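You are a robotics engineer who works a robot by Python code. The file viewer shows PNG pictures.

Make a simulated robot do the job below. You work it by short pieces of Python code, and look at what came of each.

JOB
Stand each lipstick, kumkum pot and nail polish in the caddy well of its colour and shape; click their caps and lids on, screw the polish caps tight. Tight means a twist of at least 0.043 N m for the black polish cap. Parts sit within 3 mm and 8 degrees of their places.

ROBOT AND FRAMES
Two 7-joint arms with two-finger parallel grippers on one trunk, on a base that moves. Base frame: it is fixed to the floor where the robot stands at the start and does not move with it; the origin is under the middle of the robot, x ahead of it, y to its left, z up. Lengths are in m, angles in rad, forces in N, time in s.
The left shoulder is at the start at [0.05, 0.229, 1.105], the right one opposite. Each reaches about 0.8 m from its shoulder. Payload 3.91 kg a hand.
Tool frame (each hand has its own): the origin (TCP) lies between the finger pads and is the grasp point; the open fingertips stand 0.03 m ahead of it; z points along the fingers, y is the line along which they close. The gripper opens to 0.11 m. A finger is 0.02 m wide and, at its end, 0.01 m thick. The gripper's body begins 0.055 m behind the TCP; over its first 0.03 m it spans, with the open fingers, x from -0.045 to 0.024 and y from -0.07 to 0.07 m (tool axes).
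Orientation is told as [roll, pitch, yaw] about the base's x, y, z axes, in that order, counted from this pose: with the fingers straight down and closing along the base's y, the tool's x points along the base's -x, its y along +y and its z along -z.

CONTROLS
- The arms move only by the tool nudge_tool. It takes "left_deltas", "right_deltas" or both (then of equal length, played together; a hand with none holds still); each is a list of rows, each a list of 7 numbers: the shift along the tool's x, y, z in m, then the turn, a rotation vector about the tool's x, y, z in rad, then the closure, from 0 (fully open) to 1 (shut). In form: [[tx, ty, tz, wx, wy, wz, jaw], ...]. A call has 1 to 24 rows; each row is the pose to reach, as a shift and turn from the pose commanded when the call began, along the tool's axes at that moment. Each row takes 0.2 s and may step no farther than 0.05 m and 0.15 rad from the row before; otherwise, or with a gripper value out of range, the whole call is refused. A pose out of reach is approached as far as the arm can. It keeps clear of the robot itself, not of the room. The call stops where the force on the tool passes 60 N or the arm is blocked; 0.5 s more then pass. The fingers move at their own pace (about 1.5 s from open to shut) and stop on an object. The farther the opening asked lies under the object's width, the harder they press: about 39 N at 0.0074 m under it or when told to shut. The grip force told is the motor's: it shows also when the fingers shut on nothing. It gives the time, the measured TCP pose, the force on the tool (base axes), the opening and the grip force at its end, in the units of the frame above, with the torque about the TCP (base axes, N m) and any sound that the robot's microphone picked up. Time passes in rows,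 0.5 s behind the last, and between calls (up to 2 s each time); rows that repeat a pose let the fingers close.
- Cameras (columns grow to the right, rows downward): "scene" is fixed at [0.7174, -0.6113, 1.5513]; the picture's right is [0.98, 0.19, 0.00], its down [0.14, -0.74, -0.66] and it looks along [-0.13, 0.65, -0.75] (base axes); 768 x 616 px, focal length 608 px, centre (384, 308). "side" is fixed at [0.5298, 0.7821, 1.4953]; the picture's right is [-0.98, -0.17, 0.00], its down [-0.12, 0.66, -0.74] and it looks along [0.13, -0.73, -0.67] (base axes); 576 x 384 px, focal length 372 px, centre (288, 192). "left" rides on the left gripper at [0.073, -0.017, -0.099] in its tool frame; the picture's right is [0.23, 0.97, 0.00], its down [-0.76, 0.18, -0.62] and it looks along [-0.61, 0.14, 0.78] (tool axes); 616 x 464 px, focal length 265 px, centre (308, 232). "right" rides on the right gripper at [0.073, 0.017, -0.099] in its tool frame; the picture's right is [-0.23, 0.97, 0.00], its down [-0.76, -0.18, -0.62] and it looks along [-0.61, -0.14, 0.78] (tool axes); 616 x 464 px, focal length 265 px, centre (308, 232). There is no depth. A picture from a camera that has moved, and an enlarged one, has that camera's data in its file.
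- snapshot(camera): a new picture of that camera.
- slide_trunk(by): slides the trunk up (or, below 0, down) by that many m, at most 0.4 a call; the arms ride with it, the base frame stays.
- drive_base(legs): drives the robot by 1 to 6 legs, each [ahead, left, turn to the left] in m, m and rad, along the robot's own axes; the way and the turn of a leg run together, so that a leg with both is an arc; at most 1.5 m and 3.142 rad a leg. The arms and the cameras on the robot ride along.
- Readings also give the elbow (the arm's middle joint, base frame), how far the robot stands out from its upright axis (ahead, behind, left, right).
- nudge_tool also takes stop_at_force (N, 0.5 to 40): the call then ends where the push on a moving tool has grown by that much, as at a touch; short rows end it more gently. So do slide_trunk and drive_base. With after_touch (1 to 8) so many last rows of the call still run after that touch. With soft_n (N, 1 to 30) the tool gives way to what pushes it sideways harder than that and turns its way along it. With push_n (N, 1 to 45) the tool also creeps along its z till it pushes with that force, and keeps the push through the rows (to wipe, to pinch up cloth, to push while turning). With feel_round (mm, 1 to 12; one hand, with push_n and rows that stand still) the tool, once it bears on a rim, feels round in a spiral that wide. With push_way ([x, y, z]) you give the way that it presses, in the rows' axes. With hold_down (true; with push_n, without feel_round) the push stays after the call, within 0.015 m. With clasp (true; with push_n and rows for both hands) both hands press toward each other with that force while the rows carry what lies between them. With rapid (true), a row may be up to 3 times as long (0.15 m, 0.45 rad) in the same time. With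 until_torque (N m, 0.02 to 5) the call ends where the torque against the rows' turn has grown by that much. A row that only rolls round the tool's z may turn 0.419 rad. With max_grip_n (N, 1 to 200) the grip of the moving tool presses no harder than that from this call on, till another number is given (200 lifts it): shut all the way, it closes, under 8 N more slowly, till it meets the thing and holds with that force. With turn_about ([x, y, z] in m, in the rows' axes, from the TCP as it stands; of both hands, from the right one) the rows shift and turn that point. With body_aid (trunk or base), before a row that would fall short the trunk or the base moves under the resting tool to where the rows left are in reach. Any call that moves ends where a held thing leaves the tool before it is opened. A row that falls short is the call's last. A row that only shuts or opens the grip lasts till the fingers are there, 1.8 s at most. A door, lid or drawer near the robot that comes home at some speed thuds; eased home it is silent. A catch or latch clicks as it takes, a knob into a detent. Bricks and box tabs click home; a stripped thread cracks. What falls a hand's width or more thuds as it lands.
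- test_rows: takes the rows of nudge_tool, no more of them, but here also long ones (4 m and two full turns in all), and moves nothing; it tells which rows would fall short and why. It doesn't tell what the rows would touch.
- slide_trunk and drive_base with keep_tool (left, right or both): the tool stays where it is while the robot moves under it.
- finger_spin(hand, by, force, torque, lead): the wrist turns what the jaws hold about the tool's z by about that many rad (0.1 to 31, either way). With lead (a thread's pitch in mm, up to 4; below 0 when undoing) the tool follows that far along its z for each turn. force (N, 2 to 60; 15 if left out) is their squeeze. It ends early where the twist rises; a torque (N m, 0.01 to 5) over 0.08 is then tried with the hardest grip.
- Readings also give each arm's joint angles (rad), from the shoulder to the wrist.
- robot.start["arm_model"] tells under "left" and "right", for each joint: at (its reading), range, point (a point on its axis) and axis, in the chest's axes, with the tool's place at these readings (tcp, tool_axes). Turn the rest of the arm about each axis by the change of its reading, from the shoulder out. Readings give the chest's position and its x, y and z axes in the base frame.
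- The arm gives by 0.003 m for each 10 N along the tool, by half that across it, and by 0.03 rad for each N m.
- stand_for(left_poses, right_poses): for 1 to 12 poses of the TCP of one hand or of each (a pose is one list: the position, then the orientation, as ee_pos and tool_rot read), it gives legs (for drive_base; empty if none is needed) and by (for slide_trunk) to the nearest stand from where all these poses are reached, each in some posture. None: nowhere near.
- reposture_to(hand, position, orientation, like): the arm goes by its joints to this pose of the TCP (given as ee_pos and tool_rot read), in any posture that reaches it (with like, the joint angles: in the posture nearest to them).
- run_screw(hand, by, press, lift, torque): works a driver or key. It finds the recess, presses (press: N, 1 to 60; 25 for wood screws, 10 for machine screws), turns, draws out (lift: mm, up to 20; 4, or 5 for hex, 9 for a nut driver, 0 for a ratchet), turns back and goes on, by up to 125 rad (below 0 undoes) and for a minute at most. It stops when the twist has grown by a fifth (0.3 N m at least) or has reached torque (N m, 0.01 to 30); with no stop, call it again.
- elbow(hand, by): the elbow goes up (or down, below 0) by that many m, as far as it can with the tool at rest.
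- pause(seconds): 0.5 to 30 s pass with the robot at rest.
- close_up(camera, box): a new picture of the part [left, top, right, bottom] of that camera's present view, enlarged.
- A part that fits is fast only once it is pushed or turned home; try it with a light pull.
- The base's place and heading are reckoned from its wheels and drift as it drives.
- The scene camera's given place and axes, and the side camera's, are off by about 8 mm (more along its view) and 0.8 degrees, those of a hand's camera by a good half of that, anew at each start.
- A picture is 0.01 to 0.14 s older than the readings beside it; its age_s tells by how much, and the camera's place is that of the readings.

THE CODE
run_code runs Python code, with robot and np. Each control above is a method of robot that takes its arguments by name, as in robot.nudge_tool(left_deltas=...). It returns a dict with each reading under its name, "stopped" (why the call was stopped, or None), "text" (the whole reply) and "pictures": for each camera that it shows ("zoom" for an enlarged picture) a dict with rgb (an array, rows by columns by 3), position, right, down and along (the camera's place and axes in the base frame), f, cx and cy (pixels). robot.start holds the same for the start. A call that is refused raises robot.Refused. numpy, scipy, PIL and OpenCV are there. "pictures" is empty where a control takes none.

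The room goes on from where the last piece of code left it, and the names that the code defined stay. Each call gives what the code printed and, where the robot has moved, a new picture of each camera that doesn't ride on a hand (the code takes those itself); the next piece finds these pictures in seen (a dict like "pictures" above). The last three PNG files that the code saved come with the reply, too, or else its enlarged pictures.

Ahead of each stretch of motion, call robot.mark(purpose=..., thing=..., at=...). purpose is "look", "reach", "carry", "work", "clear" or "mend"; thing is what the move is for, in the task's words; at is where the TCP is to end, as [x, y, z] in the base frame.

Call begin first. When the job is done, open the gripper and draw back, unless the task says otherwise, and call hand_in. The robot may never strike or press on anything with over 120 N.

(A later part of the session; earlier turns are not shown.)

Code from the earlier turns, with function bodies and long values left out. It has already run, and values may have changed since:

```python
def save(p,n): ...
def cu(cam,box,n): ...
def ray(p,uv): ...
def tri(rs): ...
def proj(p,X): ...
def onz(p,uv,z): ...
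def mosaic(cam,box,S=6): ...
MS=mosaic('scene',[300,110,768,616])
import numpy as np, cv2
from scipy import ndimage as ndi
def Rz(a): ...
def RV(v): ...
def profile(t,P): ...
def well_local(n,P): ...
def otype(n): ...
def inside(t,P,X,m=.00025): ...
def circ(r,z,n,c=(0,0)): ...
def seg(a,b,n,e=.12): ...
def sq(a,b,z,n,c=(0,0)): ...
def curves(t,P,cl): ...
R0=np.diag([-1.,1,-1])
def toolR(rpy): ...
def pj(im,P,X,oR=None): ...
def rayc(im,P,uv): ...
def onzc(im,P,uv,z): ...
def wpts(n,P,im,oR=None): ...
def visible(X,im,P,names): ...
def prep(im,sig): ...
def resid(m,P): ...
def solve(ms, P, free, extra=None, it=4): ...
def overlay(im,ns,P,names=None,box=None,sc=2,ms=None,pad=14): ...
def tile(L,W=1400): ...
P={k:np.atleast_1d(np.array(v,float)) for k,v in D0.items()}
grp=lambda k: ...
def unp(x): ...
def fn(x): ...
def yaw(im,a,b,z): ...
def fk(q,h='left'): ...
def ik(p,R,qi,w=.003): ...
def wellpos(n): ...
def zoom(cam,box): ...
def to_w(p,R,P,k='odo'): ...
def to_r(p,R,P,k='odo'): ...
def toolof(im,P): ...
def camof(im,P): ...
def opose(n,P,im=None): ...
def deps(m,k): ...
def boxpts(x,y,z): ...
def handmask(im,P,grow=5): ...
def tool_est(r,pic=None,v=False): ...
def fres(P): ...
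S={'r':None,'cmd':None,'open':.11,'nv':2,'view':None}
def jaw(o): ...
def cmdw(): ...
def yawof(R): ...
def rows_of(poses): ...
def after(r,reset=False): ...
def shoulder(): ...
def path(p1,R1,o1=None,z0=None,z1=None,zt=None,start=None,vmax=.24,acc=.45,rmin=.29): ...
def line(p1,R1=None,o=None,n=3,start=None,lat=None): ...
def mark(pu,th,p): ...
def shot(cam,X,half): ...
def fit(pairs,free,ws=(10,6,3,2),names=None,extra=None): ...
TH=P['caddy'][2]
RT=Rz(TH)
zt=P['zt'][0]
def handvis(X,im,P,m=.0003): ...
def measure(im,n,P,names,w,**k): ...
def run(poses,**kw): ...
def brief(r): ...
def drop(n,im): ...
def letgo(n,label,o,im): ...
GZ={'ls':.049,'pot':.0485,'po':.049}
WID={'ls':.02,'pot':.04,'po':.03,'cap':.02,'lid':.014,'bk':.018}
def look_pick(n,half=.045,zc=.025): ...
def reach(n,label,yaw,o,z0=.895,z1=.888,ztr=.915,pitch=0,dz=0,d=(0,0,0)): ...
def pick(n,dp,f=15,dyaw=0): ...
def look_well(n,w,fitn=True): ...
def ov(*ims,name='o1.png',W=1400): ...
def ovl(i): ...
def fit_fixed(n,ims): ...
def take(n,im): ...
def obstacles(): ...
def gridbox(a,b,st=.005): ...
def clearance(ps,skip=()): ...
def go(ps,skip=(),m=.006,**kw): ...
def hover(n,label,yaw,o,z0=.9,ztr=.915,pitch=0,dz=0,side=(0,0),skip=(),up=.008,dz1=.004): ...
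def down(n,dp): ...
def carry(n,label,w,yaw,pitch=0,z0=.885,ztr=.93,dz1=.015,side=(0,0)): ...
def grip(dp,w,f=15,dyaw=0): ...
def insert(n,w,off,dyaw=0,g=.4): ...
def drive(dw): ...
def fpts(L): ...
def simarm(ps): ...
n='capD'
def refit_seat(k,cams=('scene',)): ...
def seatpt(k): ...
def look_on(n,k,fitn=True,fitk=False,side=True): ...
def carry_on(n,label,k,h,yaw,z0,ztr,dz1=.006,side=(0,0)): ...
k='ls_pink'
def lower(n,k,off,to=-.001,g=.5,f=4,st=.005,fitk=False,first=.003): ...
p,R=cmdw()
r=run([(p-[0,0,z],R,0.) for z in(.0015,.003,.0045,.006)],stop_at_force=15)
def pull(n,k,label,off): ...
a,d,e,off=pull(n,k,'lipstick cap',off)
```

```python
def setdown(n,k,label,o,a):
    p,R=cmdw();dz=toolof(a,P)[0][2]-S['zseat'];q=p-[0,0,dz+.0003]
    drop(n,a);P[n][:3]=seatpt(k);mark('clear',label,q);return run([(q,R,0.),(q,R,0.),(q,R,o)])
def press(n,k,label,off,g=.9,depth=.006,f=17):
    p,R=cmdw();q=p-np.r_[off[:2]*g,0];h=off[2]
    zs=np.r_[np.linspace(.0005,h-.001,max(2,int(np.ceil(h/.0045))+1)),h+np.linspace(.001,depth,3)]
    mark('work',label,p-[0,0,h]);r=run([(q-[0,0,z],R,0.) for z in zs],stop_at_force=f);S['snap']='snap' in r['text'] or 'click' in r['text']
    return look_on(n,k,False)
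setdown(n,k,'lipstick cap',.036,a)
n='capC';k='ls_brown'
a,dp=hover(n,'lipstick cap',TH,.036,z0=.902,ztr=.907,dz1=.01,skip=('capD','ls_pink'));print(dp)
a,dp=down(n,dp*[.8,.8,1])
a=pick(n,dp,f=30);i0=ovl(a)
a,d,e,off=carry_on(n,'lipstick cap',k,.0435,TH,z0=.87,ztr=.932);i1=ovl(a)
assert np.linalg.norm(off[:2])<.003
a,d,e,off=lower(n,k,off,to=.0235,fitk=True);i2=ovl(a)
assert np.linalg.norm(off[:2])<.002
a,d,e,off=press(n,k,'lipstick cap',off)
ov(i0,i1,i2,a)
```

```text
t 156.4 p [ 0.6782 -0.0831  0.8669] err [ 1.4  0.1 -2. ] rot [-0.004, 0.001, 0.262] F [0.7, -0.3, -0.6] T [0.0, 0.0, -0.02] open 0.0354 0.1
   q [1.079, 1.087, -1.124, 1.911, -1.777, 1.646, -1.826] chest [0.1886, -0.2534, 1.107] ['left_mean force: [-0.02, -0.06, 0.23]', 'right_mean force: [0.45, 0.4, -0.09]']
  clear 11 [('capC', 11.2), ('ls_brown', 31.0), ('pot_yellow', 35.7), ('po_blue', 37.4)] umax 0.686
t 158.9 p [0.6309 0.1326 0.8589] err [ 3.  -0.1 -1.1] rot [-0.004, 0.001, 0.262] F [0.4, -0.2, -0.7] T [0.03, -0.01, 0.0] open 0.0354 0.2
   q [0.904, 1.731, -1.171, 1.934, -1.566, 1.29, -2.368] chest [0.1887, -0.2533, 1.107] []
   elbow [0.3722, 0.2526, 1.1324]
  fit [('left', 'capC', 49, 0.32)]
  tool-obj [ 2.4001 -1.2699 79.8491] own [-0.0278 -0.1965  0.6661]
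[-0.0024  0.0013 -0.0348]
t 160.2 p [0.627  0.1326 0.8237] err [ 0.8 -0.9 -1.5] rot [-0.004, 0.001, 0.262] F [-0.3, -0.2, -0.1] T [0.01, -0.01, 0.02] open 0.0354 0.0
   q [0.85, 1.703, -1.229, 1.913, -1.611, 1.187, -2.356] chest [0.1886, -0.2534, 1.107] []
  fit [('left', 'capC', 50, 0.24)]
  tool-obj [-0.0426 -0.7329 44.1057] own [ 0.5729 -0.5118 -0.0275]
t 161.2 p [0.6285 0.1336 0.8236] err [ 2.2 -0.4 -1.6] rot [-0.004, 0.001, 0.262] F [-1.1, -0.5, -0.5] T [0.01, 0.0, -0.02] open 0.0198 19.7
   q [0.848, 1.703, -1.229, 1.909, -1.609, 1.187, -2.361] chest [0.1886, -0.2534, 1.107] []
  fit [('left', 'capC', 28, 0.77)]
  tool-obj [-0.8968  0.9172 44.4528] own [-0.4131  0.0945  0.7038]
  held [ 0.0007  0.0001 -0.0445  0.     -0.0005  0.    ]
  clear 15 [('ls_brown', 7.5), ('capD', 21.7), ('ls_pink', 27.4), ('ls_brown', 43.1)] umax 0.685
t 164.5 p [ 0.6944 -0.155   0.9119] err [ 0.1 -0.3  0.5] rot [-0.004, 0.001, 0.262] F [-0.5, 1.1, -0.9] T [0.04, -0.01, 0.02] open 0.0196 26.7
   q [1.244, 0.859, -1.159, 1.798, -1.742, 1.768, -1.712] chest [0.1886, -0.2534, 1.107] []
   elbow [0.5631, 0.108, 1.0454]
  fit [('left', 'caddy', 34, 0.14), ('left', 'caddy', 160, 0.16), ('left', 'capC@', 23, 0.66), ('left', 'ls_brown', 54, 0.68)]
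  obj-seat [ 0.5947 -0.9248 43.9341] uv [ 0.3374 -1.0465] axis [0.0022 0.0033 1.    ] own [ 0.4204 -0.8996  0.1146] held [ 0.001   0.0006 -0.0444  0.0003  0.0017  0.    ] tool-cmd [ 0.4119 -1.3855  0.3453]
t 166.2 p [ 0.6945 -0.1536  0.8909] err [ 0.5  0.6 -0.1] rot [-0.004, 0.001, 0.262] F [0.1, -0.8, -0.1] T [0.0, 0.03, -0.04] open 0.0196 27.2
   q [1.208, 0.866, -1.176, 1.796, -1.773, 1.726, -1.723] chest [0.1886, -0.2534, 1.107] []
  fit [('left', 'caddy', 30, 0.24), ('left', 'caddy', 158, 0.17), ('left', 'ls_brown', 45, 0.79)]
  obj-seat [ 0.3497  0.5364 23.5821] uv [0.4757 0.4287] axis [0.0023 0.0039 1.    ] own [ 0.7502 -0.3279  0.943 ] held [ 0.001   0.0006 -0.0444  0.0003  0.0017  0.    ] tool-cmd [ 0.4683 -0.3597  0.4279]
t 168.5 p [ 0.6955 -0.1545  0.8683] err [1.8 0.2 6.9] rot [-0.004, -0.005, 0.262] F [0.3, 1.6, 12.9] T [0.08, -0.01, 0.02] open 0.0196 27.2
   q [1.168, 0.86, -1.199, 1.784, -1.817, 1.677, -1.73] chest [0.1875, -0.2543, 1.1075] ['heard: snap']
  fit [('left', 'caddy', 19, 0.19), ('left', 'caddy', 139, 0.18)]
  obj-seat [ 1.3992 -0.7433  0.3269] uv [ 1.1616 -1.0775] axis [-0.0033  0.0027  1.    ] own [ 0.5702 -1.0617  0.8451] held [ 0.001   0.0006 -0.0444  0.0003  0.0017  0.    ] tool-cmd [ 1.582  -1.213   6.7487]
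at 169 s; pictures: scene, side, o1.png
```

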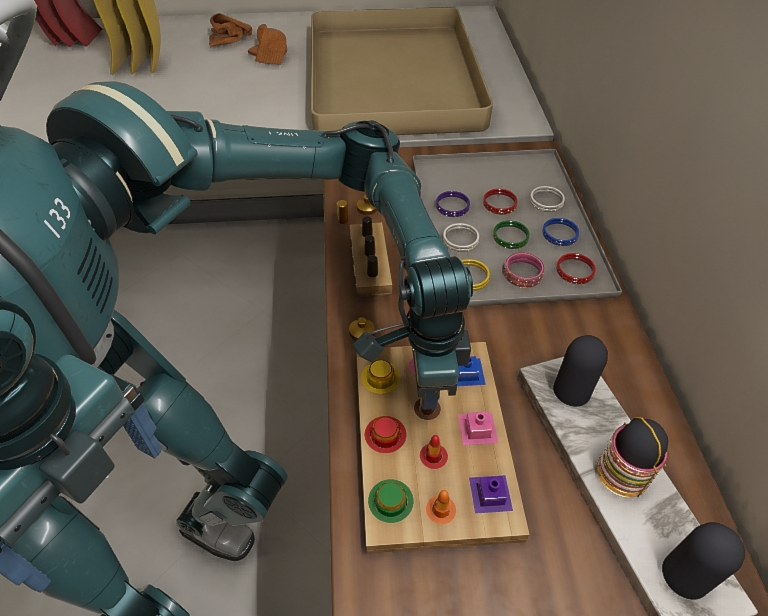

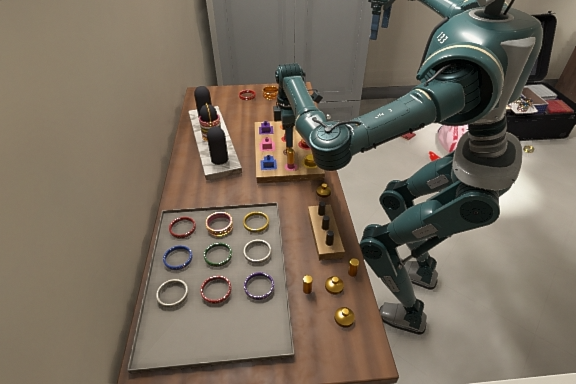

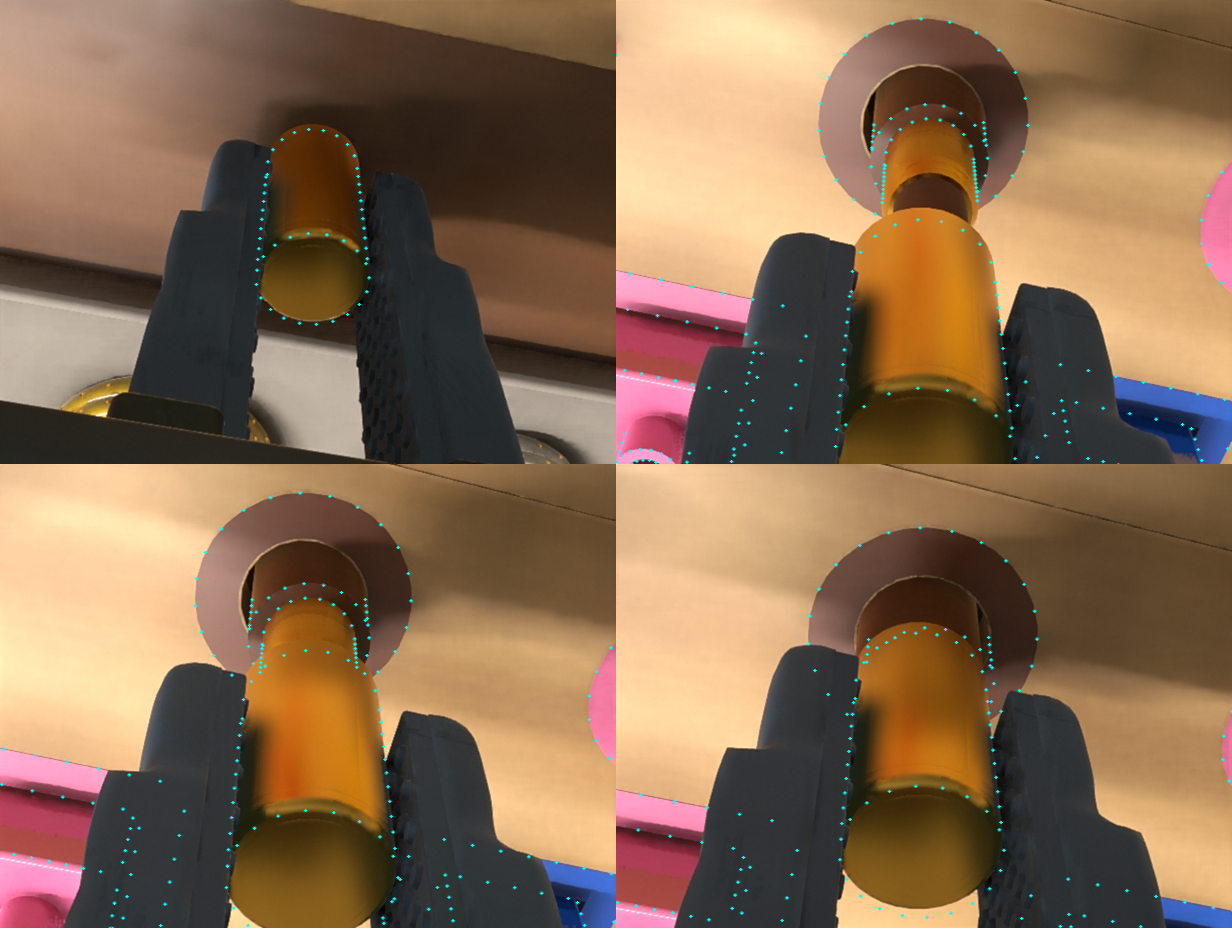

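```python
def edge_score(im,n):
    X,T=wpts(n,P,im);v=visible(X,im,P,[n])&handvis(X,im,P);p,R=toolof(im,P)
    v&=abs(T@R[:,2])<.5
    uv=pj(im,P,X[v]);t=pj(im,P,X[v]+T[v]*1e-4)-uv;t/=np.linalg.norm(t,axis=1)[:,None];N=np.c_[-t[:,1],t[:,0]];G=prep(im,1.0)
    f=lambda q:np.stack([ndi.map_coordinates(G[...,c],[q[:,1]-.5,q[:,0]-.5],order=1,mode='nearest') for c in range(3)],-1)
    return np.sqrt(np.linalg.norm(f(uv+1.5*N)-f(uv-1.5*N),axis=1)).mean()
def fit_held(n,zc=.02,half=.03):
    nn=n+'@';q0=opose(nn,P,{'tool':cmdw()})[0];im=shot('left',q0+[0,0,zc],half);P[nn][1]=0;xs=np.arange(-.003,.0031,.00015);sc=[]
    for x in xs:P[nn][0]=x;sc.append(edge_score(im,nn))
    P[nn][0]=xs[int(np.argmax(sc))];im['mask2']=handmask(im,P,3)
    fit([(im,nn)],{nn:(P[nn].copy(),np.r_[.0003,.0002,.0002,.003,.005,0])},ws=(3,2));print('  held',P[nn]);return im
a,d,e,off=pull(n,k,'lipstick cap',off)
h=fit_held(n)
ov(a['rgb'],e['rgb'],h)
```

```text
t 169.2 p [ 0.695  -0.1528  0.8697] err [ 1.3  1.9 -1.5] rot [-0.003, 0.001, 0.262] F [1.5, 0.9, -0.5] T [-0.01, -0.1, 0.03] open 0.0196 26.6
   q [1.171, 0.864, -1.196, 1.791, -1.808, 1.682, -1.726] chest [0.1878, -0.2547, 1.1067] []
  fit [('left', 'caddy', 22, 0.26), ('left', 'caddy', 139, 0.19)]
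  obj-seat [ 0.6286 -0.0535  1.9745] uv [ 0.5938 -0.213 ] axis [0.0005 0.0028 1.    ] own [-0.1109 -1.2437 -0.1551] held [ 0.001   0.0006 -0.0444  0.0003  0.0017  0.    ] tool-cmd [ 0.9792 -0.5182 -1.3486]
  fit [('left', 'capC@', 21, 0.6)]
  held [-0.0006 -0.0001 -0.0442  0.0019  0.0023  0.    ]
at 169 s; pictures: scene, side, o1.png
```

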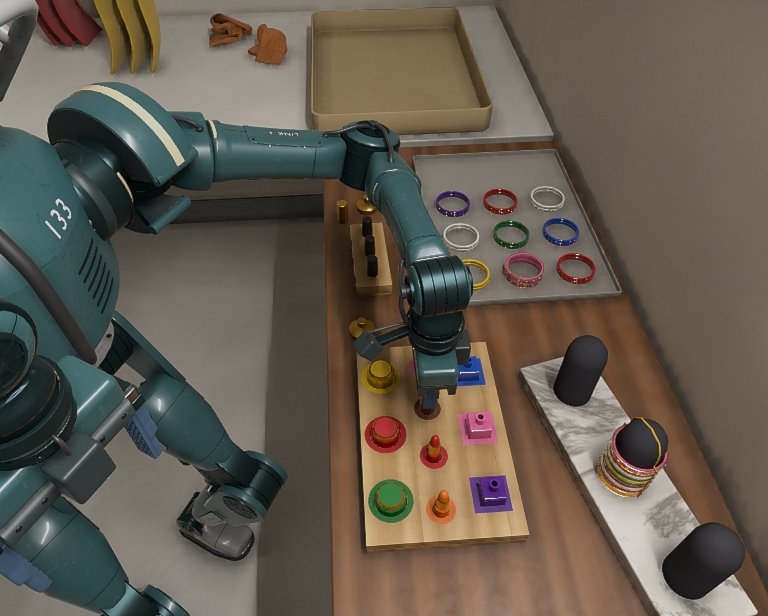

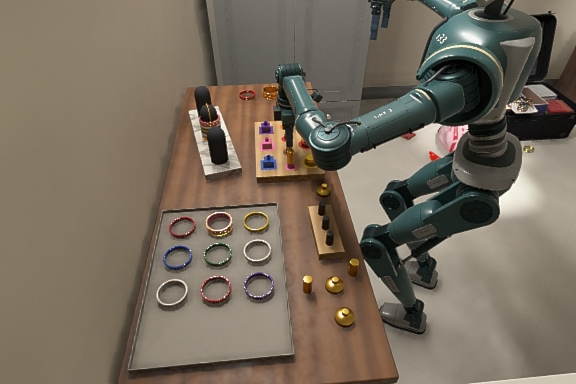

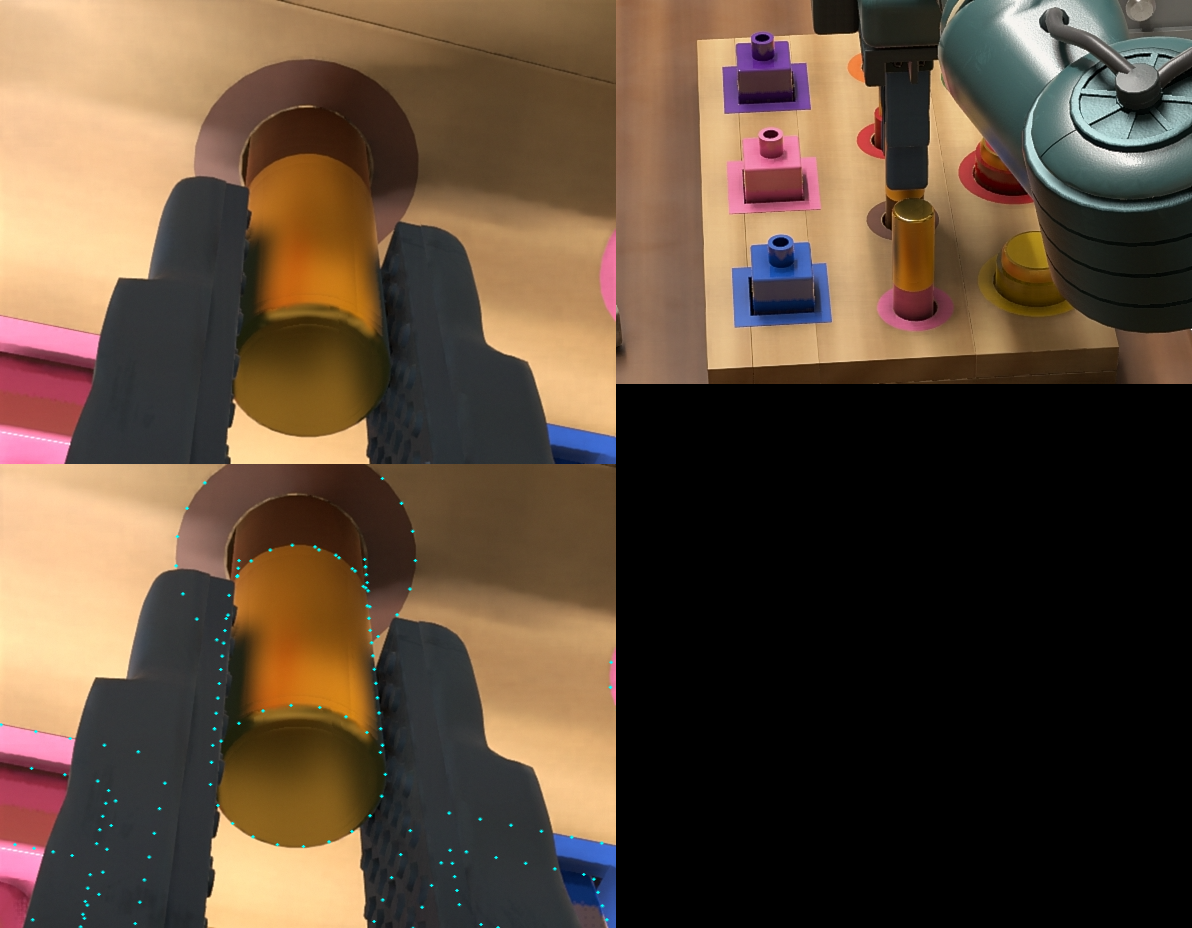

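```python
def pick2(n,dp,f,a0):
    z0_=toolof(a0,P)[0][2]-opose(n,P)[0][2];f0=fk(S['r']['left_joint angles'])[0][2]
    w_=WID[otype(n)];r=grip(dp,w_,f);assert w_-.004<r['left_opening']<w_+.002
    z1_=z0_+.5*(fk(r['left_joint angles'])[0][2]-f0)+.5*min(dp[2],0)
    a=shot('left',opose(n,P)[0]+[0,0,.02],.04);take(n,a);print('  z',z1_,-P[n+'@'][2]);P[n+'@'][2]=-z1_;return fit_held(n)
def carry_on(n,label,k,h,yaw,z0,ztr,dz1=.006,side=(0,0)):
    R1=toolR([0,0,yaw]);p1=seatpt(k)+[0,0,h]-R1@R0@P[n+'@'][:3]-np.array([.0004,-.0005,0])
    mark('carry',label,p1-[0,0,h]);go(path(p1,R1,z0=z0,z1=p1[2]+dz1,zt=ztr,side=side,vmax=.22,acc=.3),m=.004)
    S['h']=ovl(fit_held(n));return look_on(n,k,False,fitk=True)
def capjob(n,k,yaw,skip):
    a,dp=hover(n,'lipstick cap',yaw,.036,z0=.902,ztr=.92,dz1=.025,skip=skip);print(dp)
    a,dp=down(n,dp*[.8,.8,1])
    pick2(n,dp,30,a)
    a,d,e,off=carry_on(n,'lipstick cap',k,.0435,TH,z0=.89,ztr=.934);i1=ovl(a)
    assert np.linalg.norm(off[:2])<.003
    a,d,e,off=lower(n,k,off,to=.0235,fitk=True);i2=ovl(a)
    assert np.linalg.norm(off[:2])<.002 and off[2]<.026
    a,d,e,off=press(n,k,'lipstick cap',off,g=.7)
    if S['snap']:a,d,e,off=pull(n,k,'lipstick cap',off)
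    ov(S['h'],i1,i2,a['rgb']);return a,off
setdown(n,k,'lipstick cap',.036,a)
sk=(n,k);n='capB';k='ls_red'
a,off=capjob(n,k,TH+.8,sk)
```

```text
t 170.1 p [ 0.6939 -0.1544  0.868 ] err [ 0.2  0.3 -1.2] rot [-0.003, 0.002, 0.262] F [-1.1, -0.1, 1.0] T [-0.02, 0.01, 0.0] open 0.0365 0.1
   q [1.168, 0.864, -1.197, 1.787, -1.81, 1.679, -1.73] chest [0.1877, -0.2548, 1.1069] ['left_mean force: [0.02, 0.21, -0.17]', 'right_mean force: [0.13, -0.1, 0.07]']
  clear 17 [('capB', 11.2), ('capD', 21.5), ('ls_pink', 27.5), ('ls_red', 33.4)] umax 0.707
t 173.9 p [0.5721 0.3112 0.8579] err [-0.3  0.4 -2.1] rot [-0.002, 0.003, 1.062] F [-0.5, -0.2, 0.3] T [0.01, -0.03, 0.04] open 0.0365 0.0
   q [1.059, 1.981, -1.487, 1.606, -1.368, 1.18, -2.199] chest [0.1883, -0.2539, 1.1056] []
   elbow [0.2966, 0.2577, 1.1584]
  fit [('left', 'capB', 49, 0.43)]
  tool-obj [-0.5719  0.4406 78.3931] own [0.3501 0.2648 0.7392]
[ 0.0006 -0.0004 -0.0334]
t 175.2 p [0.5733 0.3113 0.8239] err [ 0.5  0.8 -2.7] rot [-0.002, 0.003, 1.061] F [-0.7, 0.4, 0.2] T [0.04, 0.05, -0.01] open 0.0365 0.1
   q [1.038, 1.93, -1.562, 1.576, -1.365, 1.082, -2.199] chest [0.1882, -0.2539, 1.1056] []
  fit [('left', 'capB', 49, 0.76)]
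  tool-obj [ 1.4502 -0.3753 45.2485] own [ 0.2308 -0.2583  0.5688]
t 176.3 p [0.5718 0.3113 0.8245] err [-0.1  0.6 -1.8] rot [-0.005, 0.004, 1.066] F [0.7, -0.3, 0.5] T [-0.03, -0.01, -0.01] open 0.0196 26.1
   q [1.037, 1.936, -1.564, 1.581, -1.363, 1.079, -2.194] chest [0.1883, -0.2539, 1.1056] []
  z 0.04525250517313681 0.04506153650313147
  fit [('left', 'capB@', 21, 0.35)]
  held [ 0.0009 -0.0001 -0.0452 -0.001  -0.0041  0.    ]
  clear 21 [('ls_red', 7.3), ('lid2', 20.0), ('capC', 23.0), ('capD', 23.3)] umax 0.707
t 180.7 p [ 0.7142 -0.2267  0.9133] err [1.6 0.7 1.1] rot [-0.003, -0.002, 0.266] F [0.9, 0.7, 0.7] T [0.02, 0.02, -0.02] open 0.0196 25.3
   q [1.328, 0.637, -1.237, 1.606, -1.761, 1.758, -1.669] chest [0.1879, -0.2536, 1.1072] []
   elbow [0.5932, 0.0436, 1.0522]
  fit [('left', 'capB@', 22, 0.4)]
  held [ 0.0008 -0.0002 -0.0451 -0.     -0.002   0.    ]
  fit [('left', 'caddy', 38, 0.28), ('left', 'caddy', 178, 0.12), ('left', 'ls_red', 54, 0.64)]
  obj-seat [ 0.2746  0.4725 45.3797] uv [0.3866 0.3862] axis [-0.003   0.0027  1.    ] own [ 0.2961 -0.5612  0.0626] held [ 0.0008 -0.0002 -0.0451 -0.     -0.002   0.    ] tool-cmd [0.765  0.2009 1.7292]
t 182.4 p [ 0.7119 -0.2275  0.8913] err [-0.5  0.2  1. ] rot [-0.003, 0.0, 0.266] F [-0.6, 0.1, -0.4] T [0.02, 0.0, 0.0] open 0.0196 25.9
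   q [1.292, 0.635, -1.257, 1.602, -1.791, 1.716, -1.67] chest [0.1879, -0.2536, 1.1072] []
  fit [('left', 'caddy', 30, 0.23), ('left', 'caddy', 178, 0.16), ('left', 'ls_red', 39, 0.83)]
  obj-seat [-0.4041 -0.8734 22.4136] uv [-0.6147 -0.7405] axis [-0.0025  0.0028  1.    ] own [ 0.4599 -0.8213 -0.1775] held [ 0.0008 -0.0002 -0.0451 -0.     -0.002   0.    ] tool-cmd [ 0.2463 -0.9033  0.6432]
t 184.4 p [ 0.7135 -0.227   0.8684] err [0.8 0.1 6.5] rot [-0.003, -0.003, 0.266] F [-1.8, 1.6, 12.1] T [0.12, 0.09, 0.0] open 0.0196 25.5
   q [1.257, 0.634, -1.276, 1.587, -1.822, 1.672, -1.682] chest [0.1884, -0.2536, 1.1072] ['heard: snap']
  fit [('left', 'caddy', 25, 0.24), ('left', 'caddy', 165, 0.17)]
  obj-seat [ 0.6213 -0.1353  0.5151] uv [ 0.5658 -0.2902] axis [-0.0049  0.0022  1.    ] own [ 0.066  -0.1982  0.0361] held [ 0.0008 -0.0002 -0.0451 -0.     -0.002   0.    ] tool-cmd [ 0.8817 -0.8031  7.1563]
t 185.3 p [ 0.7131 -0.227   0.8713] err [ 0.4  0.1 -0.8] rot [-0.003, 0.001, 0.266] F [-1.0, 1.3, -0.4] T [0.11, 0.01, 0.01] open 0.0196 26.1
   q [1.264, 0.632, -1.276, 1.588, -1.815, 1.682, -1.679] chest [0.1878, -0.2549, 1.107] []
  fit [('left', 'caddy', 28, 0.25), ('left', 'caddy', 167, 0.15)]
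  obj-seat [ 0.4076 -0.2504  3.6225] uv [ 0.3297 -0.3466] axis [-0.0011  0.0005  1.    ] own [ 0.1812 -0.2964 -0.049 ] held [ 0.0008 -0.0002 -0.0451 -0.     -0.002   0.    ] tool-cmd [ 0.8382 -0.9978  0.1105]
at 185 s; pictures: scene, side, o1.png
```

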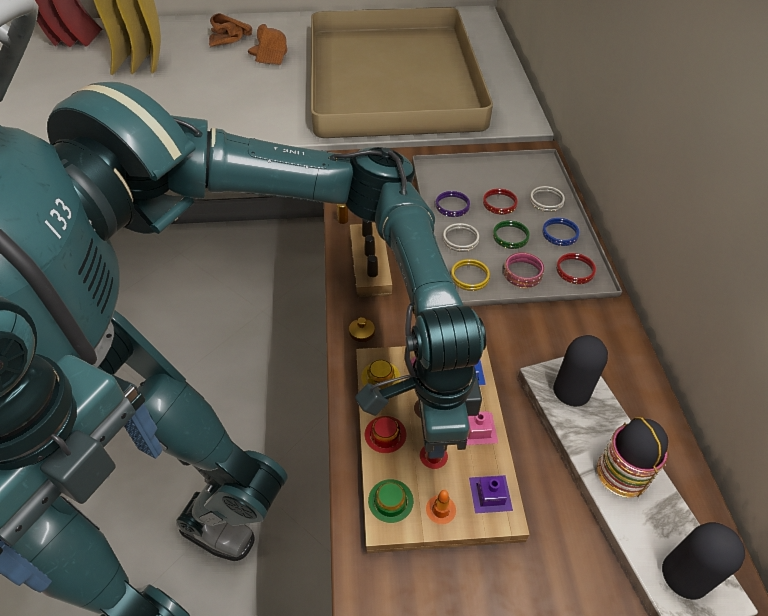

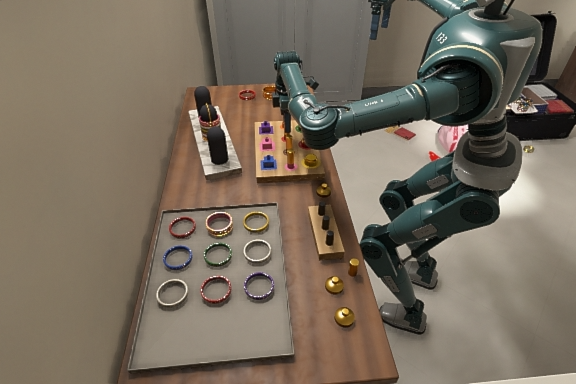

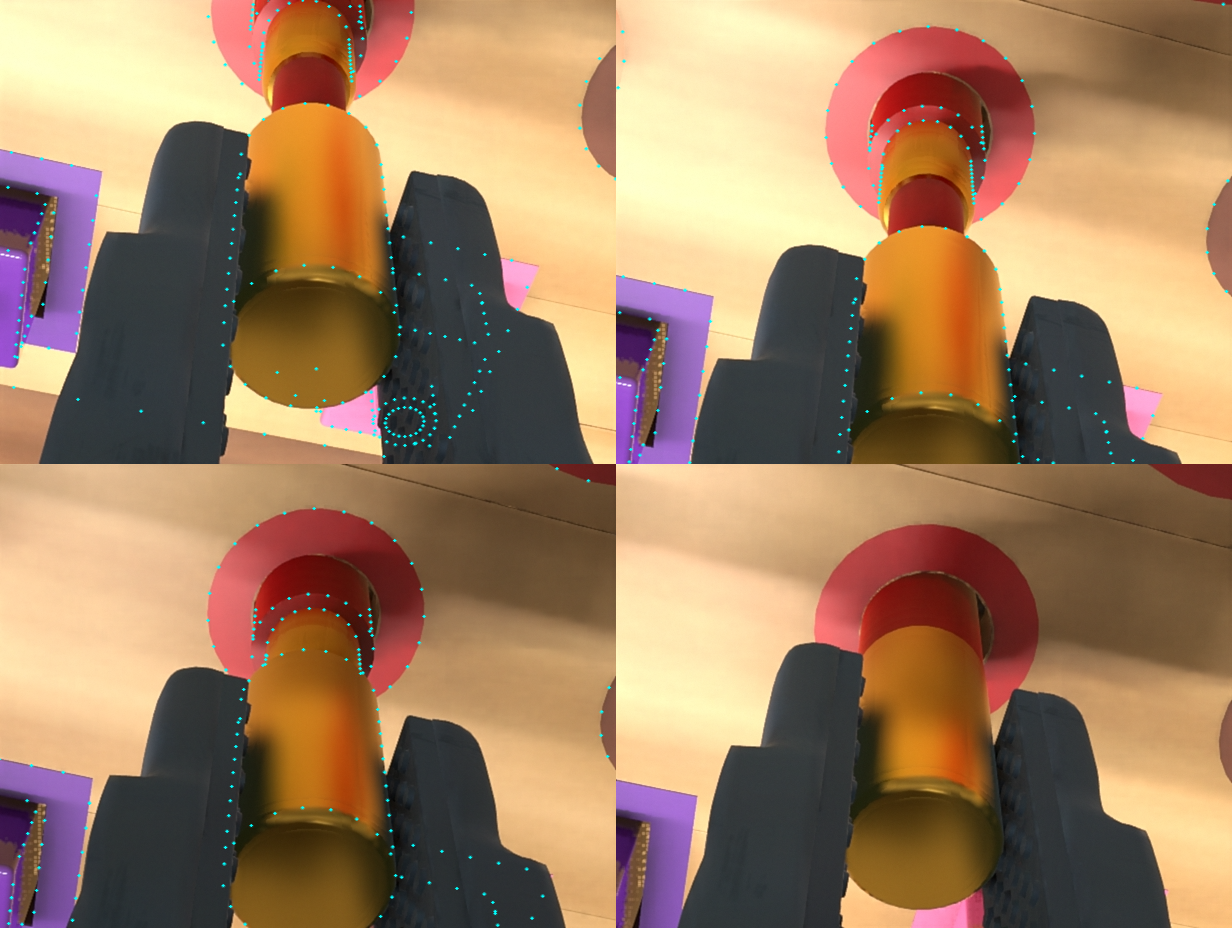

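```python
setdown(n,k,'lipstick cap',.036,a)
sk=(n,k);n='capA';k='ls_orange'
print('rack corner',onzc(MS,P,np.array((121,276))/.4,zt+.025)@RT)
a,off=capjob(n,k,TH+.8,sk)
```

```text
t 186.1 p [ 0.7141 -0.2271  0.8672] err [ 1.4 -0.1 -1.4] rot [-0.005, 0.001, 0.266] F [0.0, 0.6, 1.0] T [-0.02, 0.0, 0.01] open 0.0358 0.2
   q [1.258, 0.634, -1.278, 1.587, -1.82, 1.674, -1.682] chest [0.1878, -0.255, 1.1071] ['left_mean force: [-0.24, 0.15, 0.32]', 'right_mean force: [0.0, 0.3, 0.48]']
rack corner [0.5372 0.0738 0.805 ]
  clear 18 [('capA', 11.2), ('capC', 22.3), ('capD', 26.7), ('ls_brown', 27.9)] umax 0.676
t 190.1 p [0.4783 0.249  0.8582] err [ 2.5  1.3 -1.7] rot [-0.001, 0.007, 1.068] F [-0.2, 0.1, 0.0] T [0.02, -0.01, -0.01] open 0.0358 0.0
   q [1.173, 2.278, -1.644, 2.058, -1.504, 1.119, -2.033] chest [0.1878, -0.255, 1.1072] []
   elbow [0.2063, 0.2383, 1.1768]
  fit [('left', 'capA', 49, 0.38)]
  tool-obj [ 1.3367  1.1629 78.156 ] own [-0.7097  0.3191  0.3512]
[-0.0013 -0.0012 -0.0332]
t 191.3 p [0.4756 0.2483 0.8256] err [ 0.6  1.4 -1.2] rot [-0.001, 0.005, 1.066] F [0.0, -0.3, 0.0] T [0.02, 0.01, -0.02] open 0.0358 0.0
   q [1.164, 2.229, -1.742, 2.035, -1.553, 1.021, -2.009] chest [0.1878, -0.2549, 1.1072] []
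  fit [('left', 'capA', 50, 0.44)]
  tool-obj [-0.2425  0.6712 45.7172] own [-0.0136  0.1822  0.2466]
t 192.2 p [0.4753 0.2476 0.8249] err [ 0.2  1.1 -1.2] rot [-0.001, 0.005, 1.066] F [-0.1, 0.1, -0.1] T [-0.01, 0.0, 0.0] open 0.0198 20.4
   q [1.162, 2.225, -1.744, 2.039, -1.557, 1.018, -2.002] chest [0.1878, -0.255, 1.1072] []
  z 0.044734565917140284 0.044505558356790445
  fit [('left', 'capA@', 22, 0.42)]
  held [ 0.0011 -0.0001 -0.0446  0.0009 -0.0065  0.    ]
  clear 22 [('ls_orange', 7.3), ('capB', 23.6), ('capC', 24.2), ('lid2', 28.4)] umax 0.676
t 197.0 p [ 0.7338 -0.2994  0.9112] err [ 1.4 -0.4 -0.4] rot [-0.003, 0.002, 0.265] F [0.1, 0.6, -0.3] T [0.01, -0.01, 0.0] open 0.0196 27.2
   q [1.408, 0.401, -1.328, 1.328, -1.759, 1.703, -1.688] chest [0.1876, -0.2541, 1.1074] []
   elbow [0.6109, -0.0359, 1.0655]
  fit [('left', 'capA@', 22, 0.23)]
  held [ 0.001  -0.0002 -0.0446  0.0004 -0.006   0.    ]
  fit [('left', 'caddy', 33, 0.18), ('left', 'caddy', 121, 0.12), ('left', 'ls_orange', 54, 0.4)]
  obj-seat [ 1.4504 -0.8615 43.5767] uv [ 1.1808 -1.2048] axis [-0.0043  0.0015  1.    ] own [0.1582 0.0408 0.7215] held [ 0.001  -0.0002 -0.0446  0.0004 -0.006   0.    ] tool-cmd [ 2.0076 -1.0943  0.0442]
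t 198.7 p [ 0.7335 -0.2989  0.893 ] err [ 1.8 -0.3  1.5] rot [-0.003, 0.002, 0.265] F [-0.9, -0.2, -0.4] T [-0.03, -0.03, -0.01] open 0.0196 27.0
   q [1.377, 0.403, -1.344, 1.33, -1.778, 1.67, -1.689] chest [0.1876, -0.2541, 1.1074] []
  fit [('left', 'caddy', 30, 0.25), ('left', 'caddy', 119, 0.14), ('left', 'ls_orange', 47, 0.57)]
  obj-seat [ 0.4627 -0.9152 24.3473] uv [ 0.2123 -1.0033] axis [-0.0045  0.002   1.    ] own [-0.0891 -0.7182 -0.6962] held [ 0.001  -0.0002 -0.0446  0.0004 -0.006   0.    ] tool-cmd [ 1.7382 -1.5578  0.8913]
t 201.0 p [ 0.7332 -0.2976  0.8682] err [1.8 0.4 7. ] rot [-0.006, 0.0, 0.267] F [0.3, 0.0, 13.3] T [0.07, 0.05, -0.01] open 0.0196 26.4
   q [1.34, 0.407, -1.363, 1.328, -1.803, 1.623, -1.693] chest [0.186, -0.2541, 1.1065] ['heard: snap']
  fit [('left', 'caddy', 26, 0.14), ('left', 'caddy', 113, 0.18)]
  obj-seat [-0.4861 -0.0085  0.6797] uv [-0.472   0.1165] axis [-0.0073  0.0042  1.    ] own [-0.4788 -1.4429  0.467 ] held [ 0.001  -0.0002 -0.0446  0.0004 -0.006   0.    ] tool-cmd [ 0.9884 -1.1934  7.5677]
t 201.7 p [ 0.7322 -0.2971  0.8721] err [0.8 0.9 0.4] rot [-0.005, 0.001, 0.269] F [0.2, 0.5, 0.2] T [0.0, -0.02, 0.0] open 0.0196 26.6
   q [1.349, 0.408, -1.36, 1.332, -1.796, 1.635, -1.689] chest [0.1879, -0.253, 1.1079] []
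  fit [('left', 'caddy', 24, 0.16), ('left', 'caddy', 116, 0.16)]
  obj-seat [-0.6092  0.6202  4.9771] uv [-0.4297  0.7558] axis [-0.0054  0.0022  1.    ] own [-0.189  -0.5529  0.2907] held [ 0.001  -0.0002 -0.0446  0.0004 -0.006   0.    ] tool-cmd [ 0.9504 -0.6558  1.2998]
at 202 s; pictures: scene, side, o1.png
```

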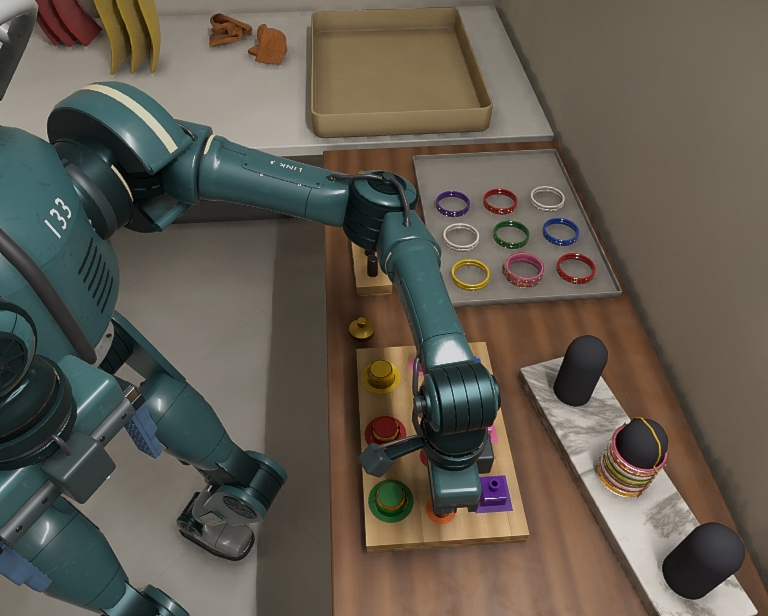

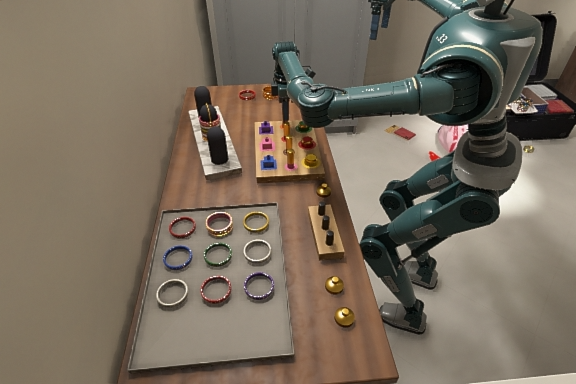

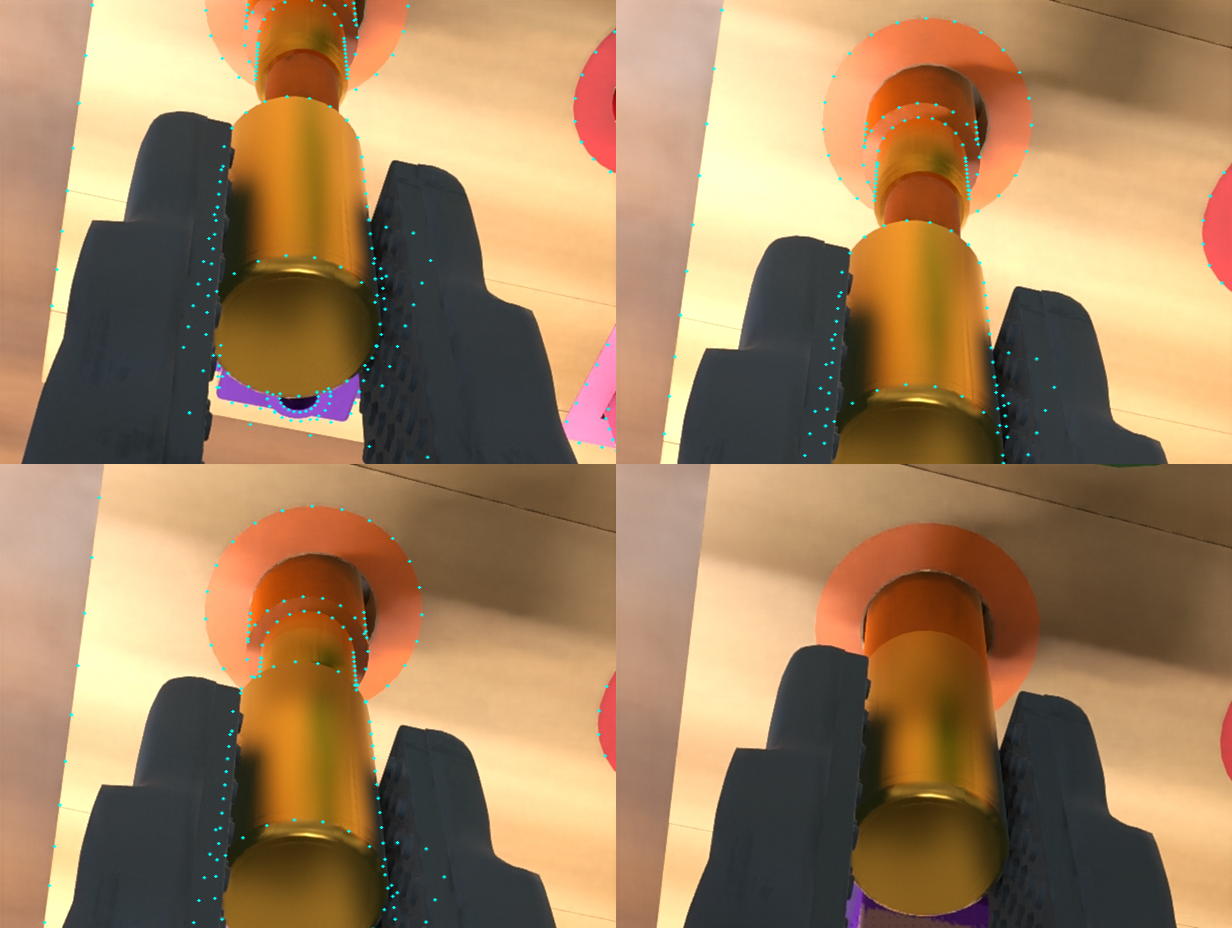

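```python
setdown(n,k,'lipstick cap',.036,a)
sk=(n,k);n='lid3';k='pot_green'
GZ['lid']=.049
a,dp=hover(n,'kumkum pot lid',TH,.030,z0=.903,ztr=.918,dz1=.02,skip=sk);print(dp)
a,dp=down(n,dp*[.8,.8,1]);i0=ovl(a)
h=pick2(n,dp,30,a);i1=ovl(h)
a,d,e,off=carry_on(n,'kumkum pot lid',k,.012,TH,z0=.87,ztr=.9,dz1=.008)
ov(i0,i1,S['h'],a,e)
```

```text
t 202.6 p [ 0.7324 -0.2985  0.8689] err [ 1.  -0.5  1.8] rot [-0.004, 0.003, 0.267] F [-0.4, -0.9, 0.3] T [-0.05, -0.02, -0.01] open 0.0355 0.0
   q [1.342, 0.405, -1.363, 1.325, -1.799, 1.628, -1.693] chest [0.188, -0.253, 1.1081] ['left_mean force: [0.36, 0.13, 0.2]', 'right_mean force: [0.22, 0.24, -0.14]']
  clear 14 [('lid3', 11.2), ('capB', 20.7), ('lid3', 22.0), ('capC', 26.3)] umax 0.675
t 205.8 p [ 0.5708 -0.0159  0.8451] err [ 0.6 -0.3 -0.9] rot [-0.005, 0.003, 0.267] F [-0.6, 0.4, -0.3] T [0.0, 0.0, -0.03] open 0.0296 0.0
   q [1.054, 1.506, -1.326, 2.306, -1.775, 1.389, -1.772] chest [0.188, -0.253, 1.1081] []
   elbow [0.4243, 0.2361, 1.0922]
  fit [('left', 'lid3', 96, 0.4)]
  tool-obj [ 1.6041 -0.4694 65.7579] own [ 0.7805 -0.1887  0.4256]
[-0.0016  0.0005 -0.0168]
t 206.9 p [ 0.5709 -0.016   0.8275] err [ 1.8 -0.7 -1.7] rot [-0.005, 0.001, 0.267] F [-1.0, 0.3, 0.2] T [0.0, 0.02, 0.02] open 0.0296 0.1
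   q [1.018, 1.492, -1.353, 2.295, -1.824, 1.347, -1.761] chest [0.188, -0.253, 1.1081] []
  fit [('left', 'lid3', 81, 0.43)]
  tool-obj [-0.0649 -1.0462 48.4231] own [-0.2878 -0.5227  0.6705]
t 208.1 p [ 0.5701 -0.0155  0.8274] err [ 0.9 -0.9 -1.8] rot [-0.007, 0.001, 0.267] F [-0.6, 0.0, -0.3] T [0.01, 0.04, -0.01] open 0.0139 23.5
   q [1.016, 1.496, -1.351, 2.295, -1.824, 1.346, -1.765] chest [0.188, -0.253, 1.1081] []
  z 0.04852684939637425 0.04763464359203977
  fit [('left', 'lid3@', 55, 0.28)]
  held [ 0.0004 -0.     -0.0486 -0.0004 -0.0066  0.    ]
  clear 14 [('pot_green', 5.3), ('pot_red', 25.3), ('pot_yellow', 25.6), ('capA', 34.4)] umax 0.614
t 211.3 p [ 0.6685 -0.2994  0.8809] err [-0.3  0.3  1.1] rot [-0.005, 0.001, 0.267] F [-0.5, -0.3, -0.1] T [0.0, -0.01, -0.02] open 0.0139 23.4
   q [1.316, 0.464, -1.34, 1.613, -1.792, 1.688, -1.477] chest [0.1872, -0.2531, 1.1068] []
   elbow [0.6013, -0.0137, 1.0401]
  fit [('left', 'lid3@', 56, 0.5)]
  held [ 0.0003 -0.0001 -0.0485 -0.0009 -0.0033  0.    ]
  fit [('left', 'caddy', 23, 0.28), ('left', 'caddy', 99, 0.22), ('left', 'pot_green', 31, 0.59)]
  obj-seat [-0.5024 -0.7371 13.3301] uv [-0.6747 -0.5834] axis [-0.0022  0.0046  1.    ] own [-0.1813 -0.3812  1.1631] held [ 0.0003 -0.0001 -0.0485 -0.0009 -0.0033  0.    ] tool-cmd [-0.003  -0.9925  1.2818]
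at 211 s; pictures: scene, side, o1.png
```

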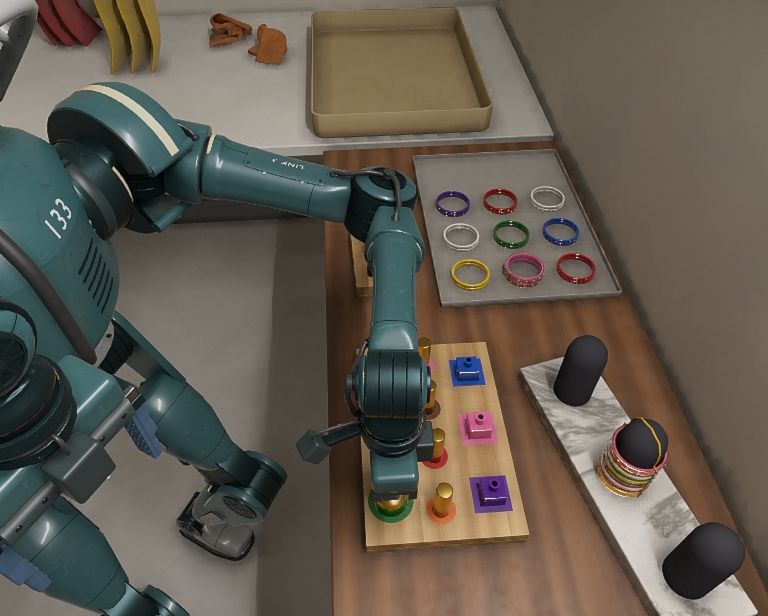

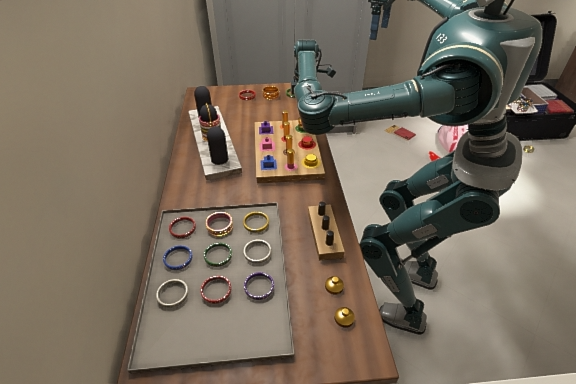

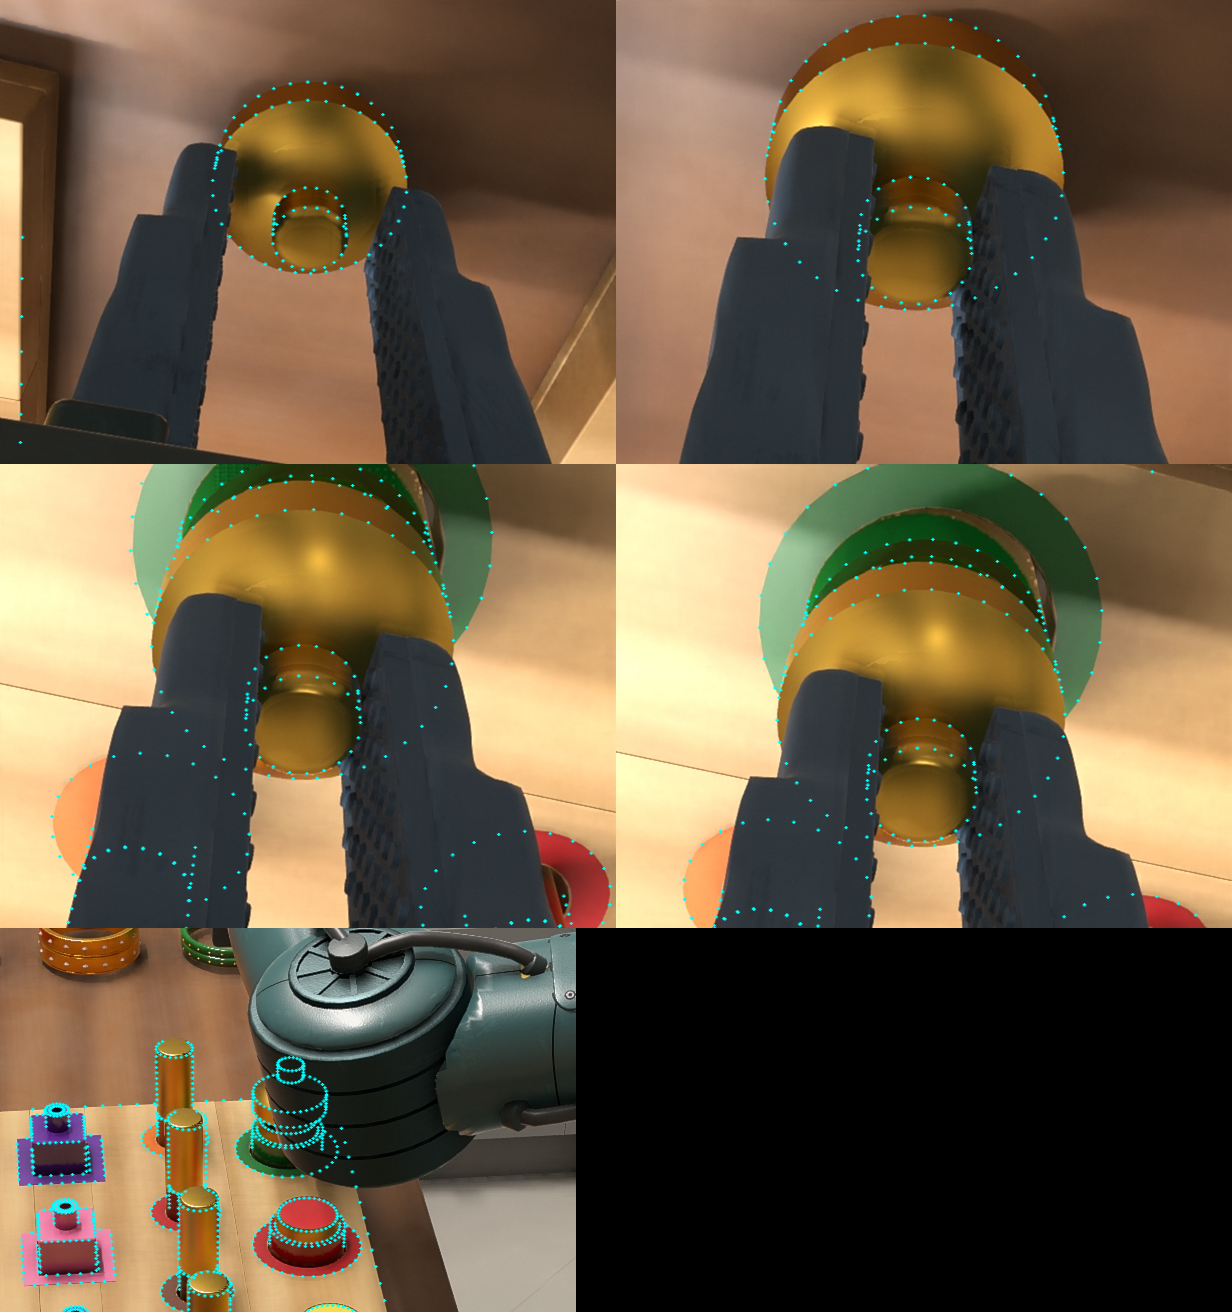

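```python
def press2(n,k,label,off,depth=.007,f=19):
    p,R=cmdw();tp=toolof(S['view'],P)[0];h=off[2]-(tp[2]-p[2])
    mark('work',label,tp-[0,0,off[2]]);r=run([(p-[0,0,z],R,0.) for z in np.linspace(0,h+depth,5)[1:]],stop_at_force=f);S['snap']='snap' in r['text'] or 'click' in r['text']
    return look_on(n,k,False)
a,d,e,off=lower(n,k,off,to=.0005,g=.8,f=4,st=.004,first=.002);i0=ovl(a);S['snap']=False
if off[2]<.0035:
    a,d,e,off=press2(n,k,'kumkum pot lid',off)
i1=ovl(a)
if S['snap']:a,d,e,off=pull(n,k,'kumkum pot lid',off)
c=shot('scene',seatpt(k),.03)
ov(i0,i1,a['rgb'],c['rgb'])
```

```text
t 212.6 p [ 0.67   -0.2994  0.8698] err [ 0.8 -0.3  2.8] rot [-0.005, 0.001, 0.267] F [0.1, 1.1, 2.2] T [0.04, 0.0, 0.0] open 0.0139 23.0
   q [1.299, 0.464, -1.353, 1.604, -1.81, 1.667, -1.484] chest [0.187, -0.253, 1.1068] []
  fit [('left', 'caddy', 24, 0.17), ('left', 'caddy', 96, 0.21)]
  obj-seat [ 0.1571 -0.4449  1.7299] uv [ 0.0377 -0.4703] axis [-0.0034  0.0043  1.    ] own [-0.3164 -1.1404 -0.1153] held [ 0.0003 -0.0001 -0.0485 -0.0009 -0.0033  0.    ] tool-cmd [ 0.2002 -1.3012  2.5114]
t 213.6 p [ 0.6688 -0.3002  0.8683] err [-0.4 -1.1  7.6] rot [-0.004, 0.001, 0.267] F [-3.0, 4.2, 11.8] T [0.15, 0.14, 0.02] open 0.0139 23.2
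   q [1.297, 0.463, -1.354, 1.599, -1.81, 1.665, -1.489] chest [0.1871, -0.253, 1.1058] ['heard: snap']
  fit [('left', 'caddy', 24, 0.3), ('left', 'caddy', 96, 0.23)]
  obj-seat [0.0862 0.0487 0.6209] uv [0.0959 0.025 ] axis [-0.0019  0.0024  1.    ] own [ 0.7641 -0.6758  0.1746] held [ 0.0003 -0.0001 -0.0485 -0.0009 -0.0033  0.    ] tool-cmd [ 0.2013 -0.9001  7.6216]
t 214.4 p [ 0.6702 -0.2994  0.8707] err [ 1.  -0.3 -0.7] rot [-0.005, 0.001, 0.267] F [-1.0, 0.6, -0.4] T [0.04, 0.01, 0.0] open 0.0139 22.9
   q [1.302, 0.468, -1.351, 1.609, -1.805, 1.669, -1.482] chest [0.1879, -0.2541, 1.1066] []
  fit [('left', 'caddy', 23, 0.24), ('left', 'caddy', 99, 0.2)]
  obj-seat [-0.0109  0.1189  3.2736] uv [0.02   0.1178] axis [-0.0029  0.0043  1.    ] own [ 0.0764 -0.3035  0.4024] held [ 0.0003 -0.0001 -0.0485 -0.0009 -0.0033  0.    ] tool-cmd [ 0.0518 -0.7392 -0.3479]
at 214 s; pictures: scene, side, o1.png
```

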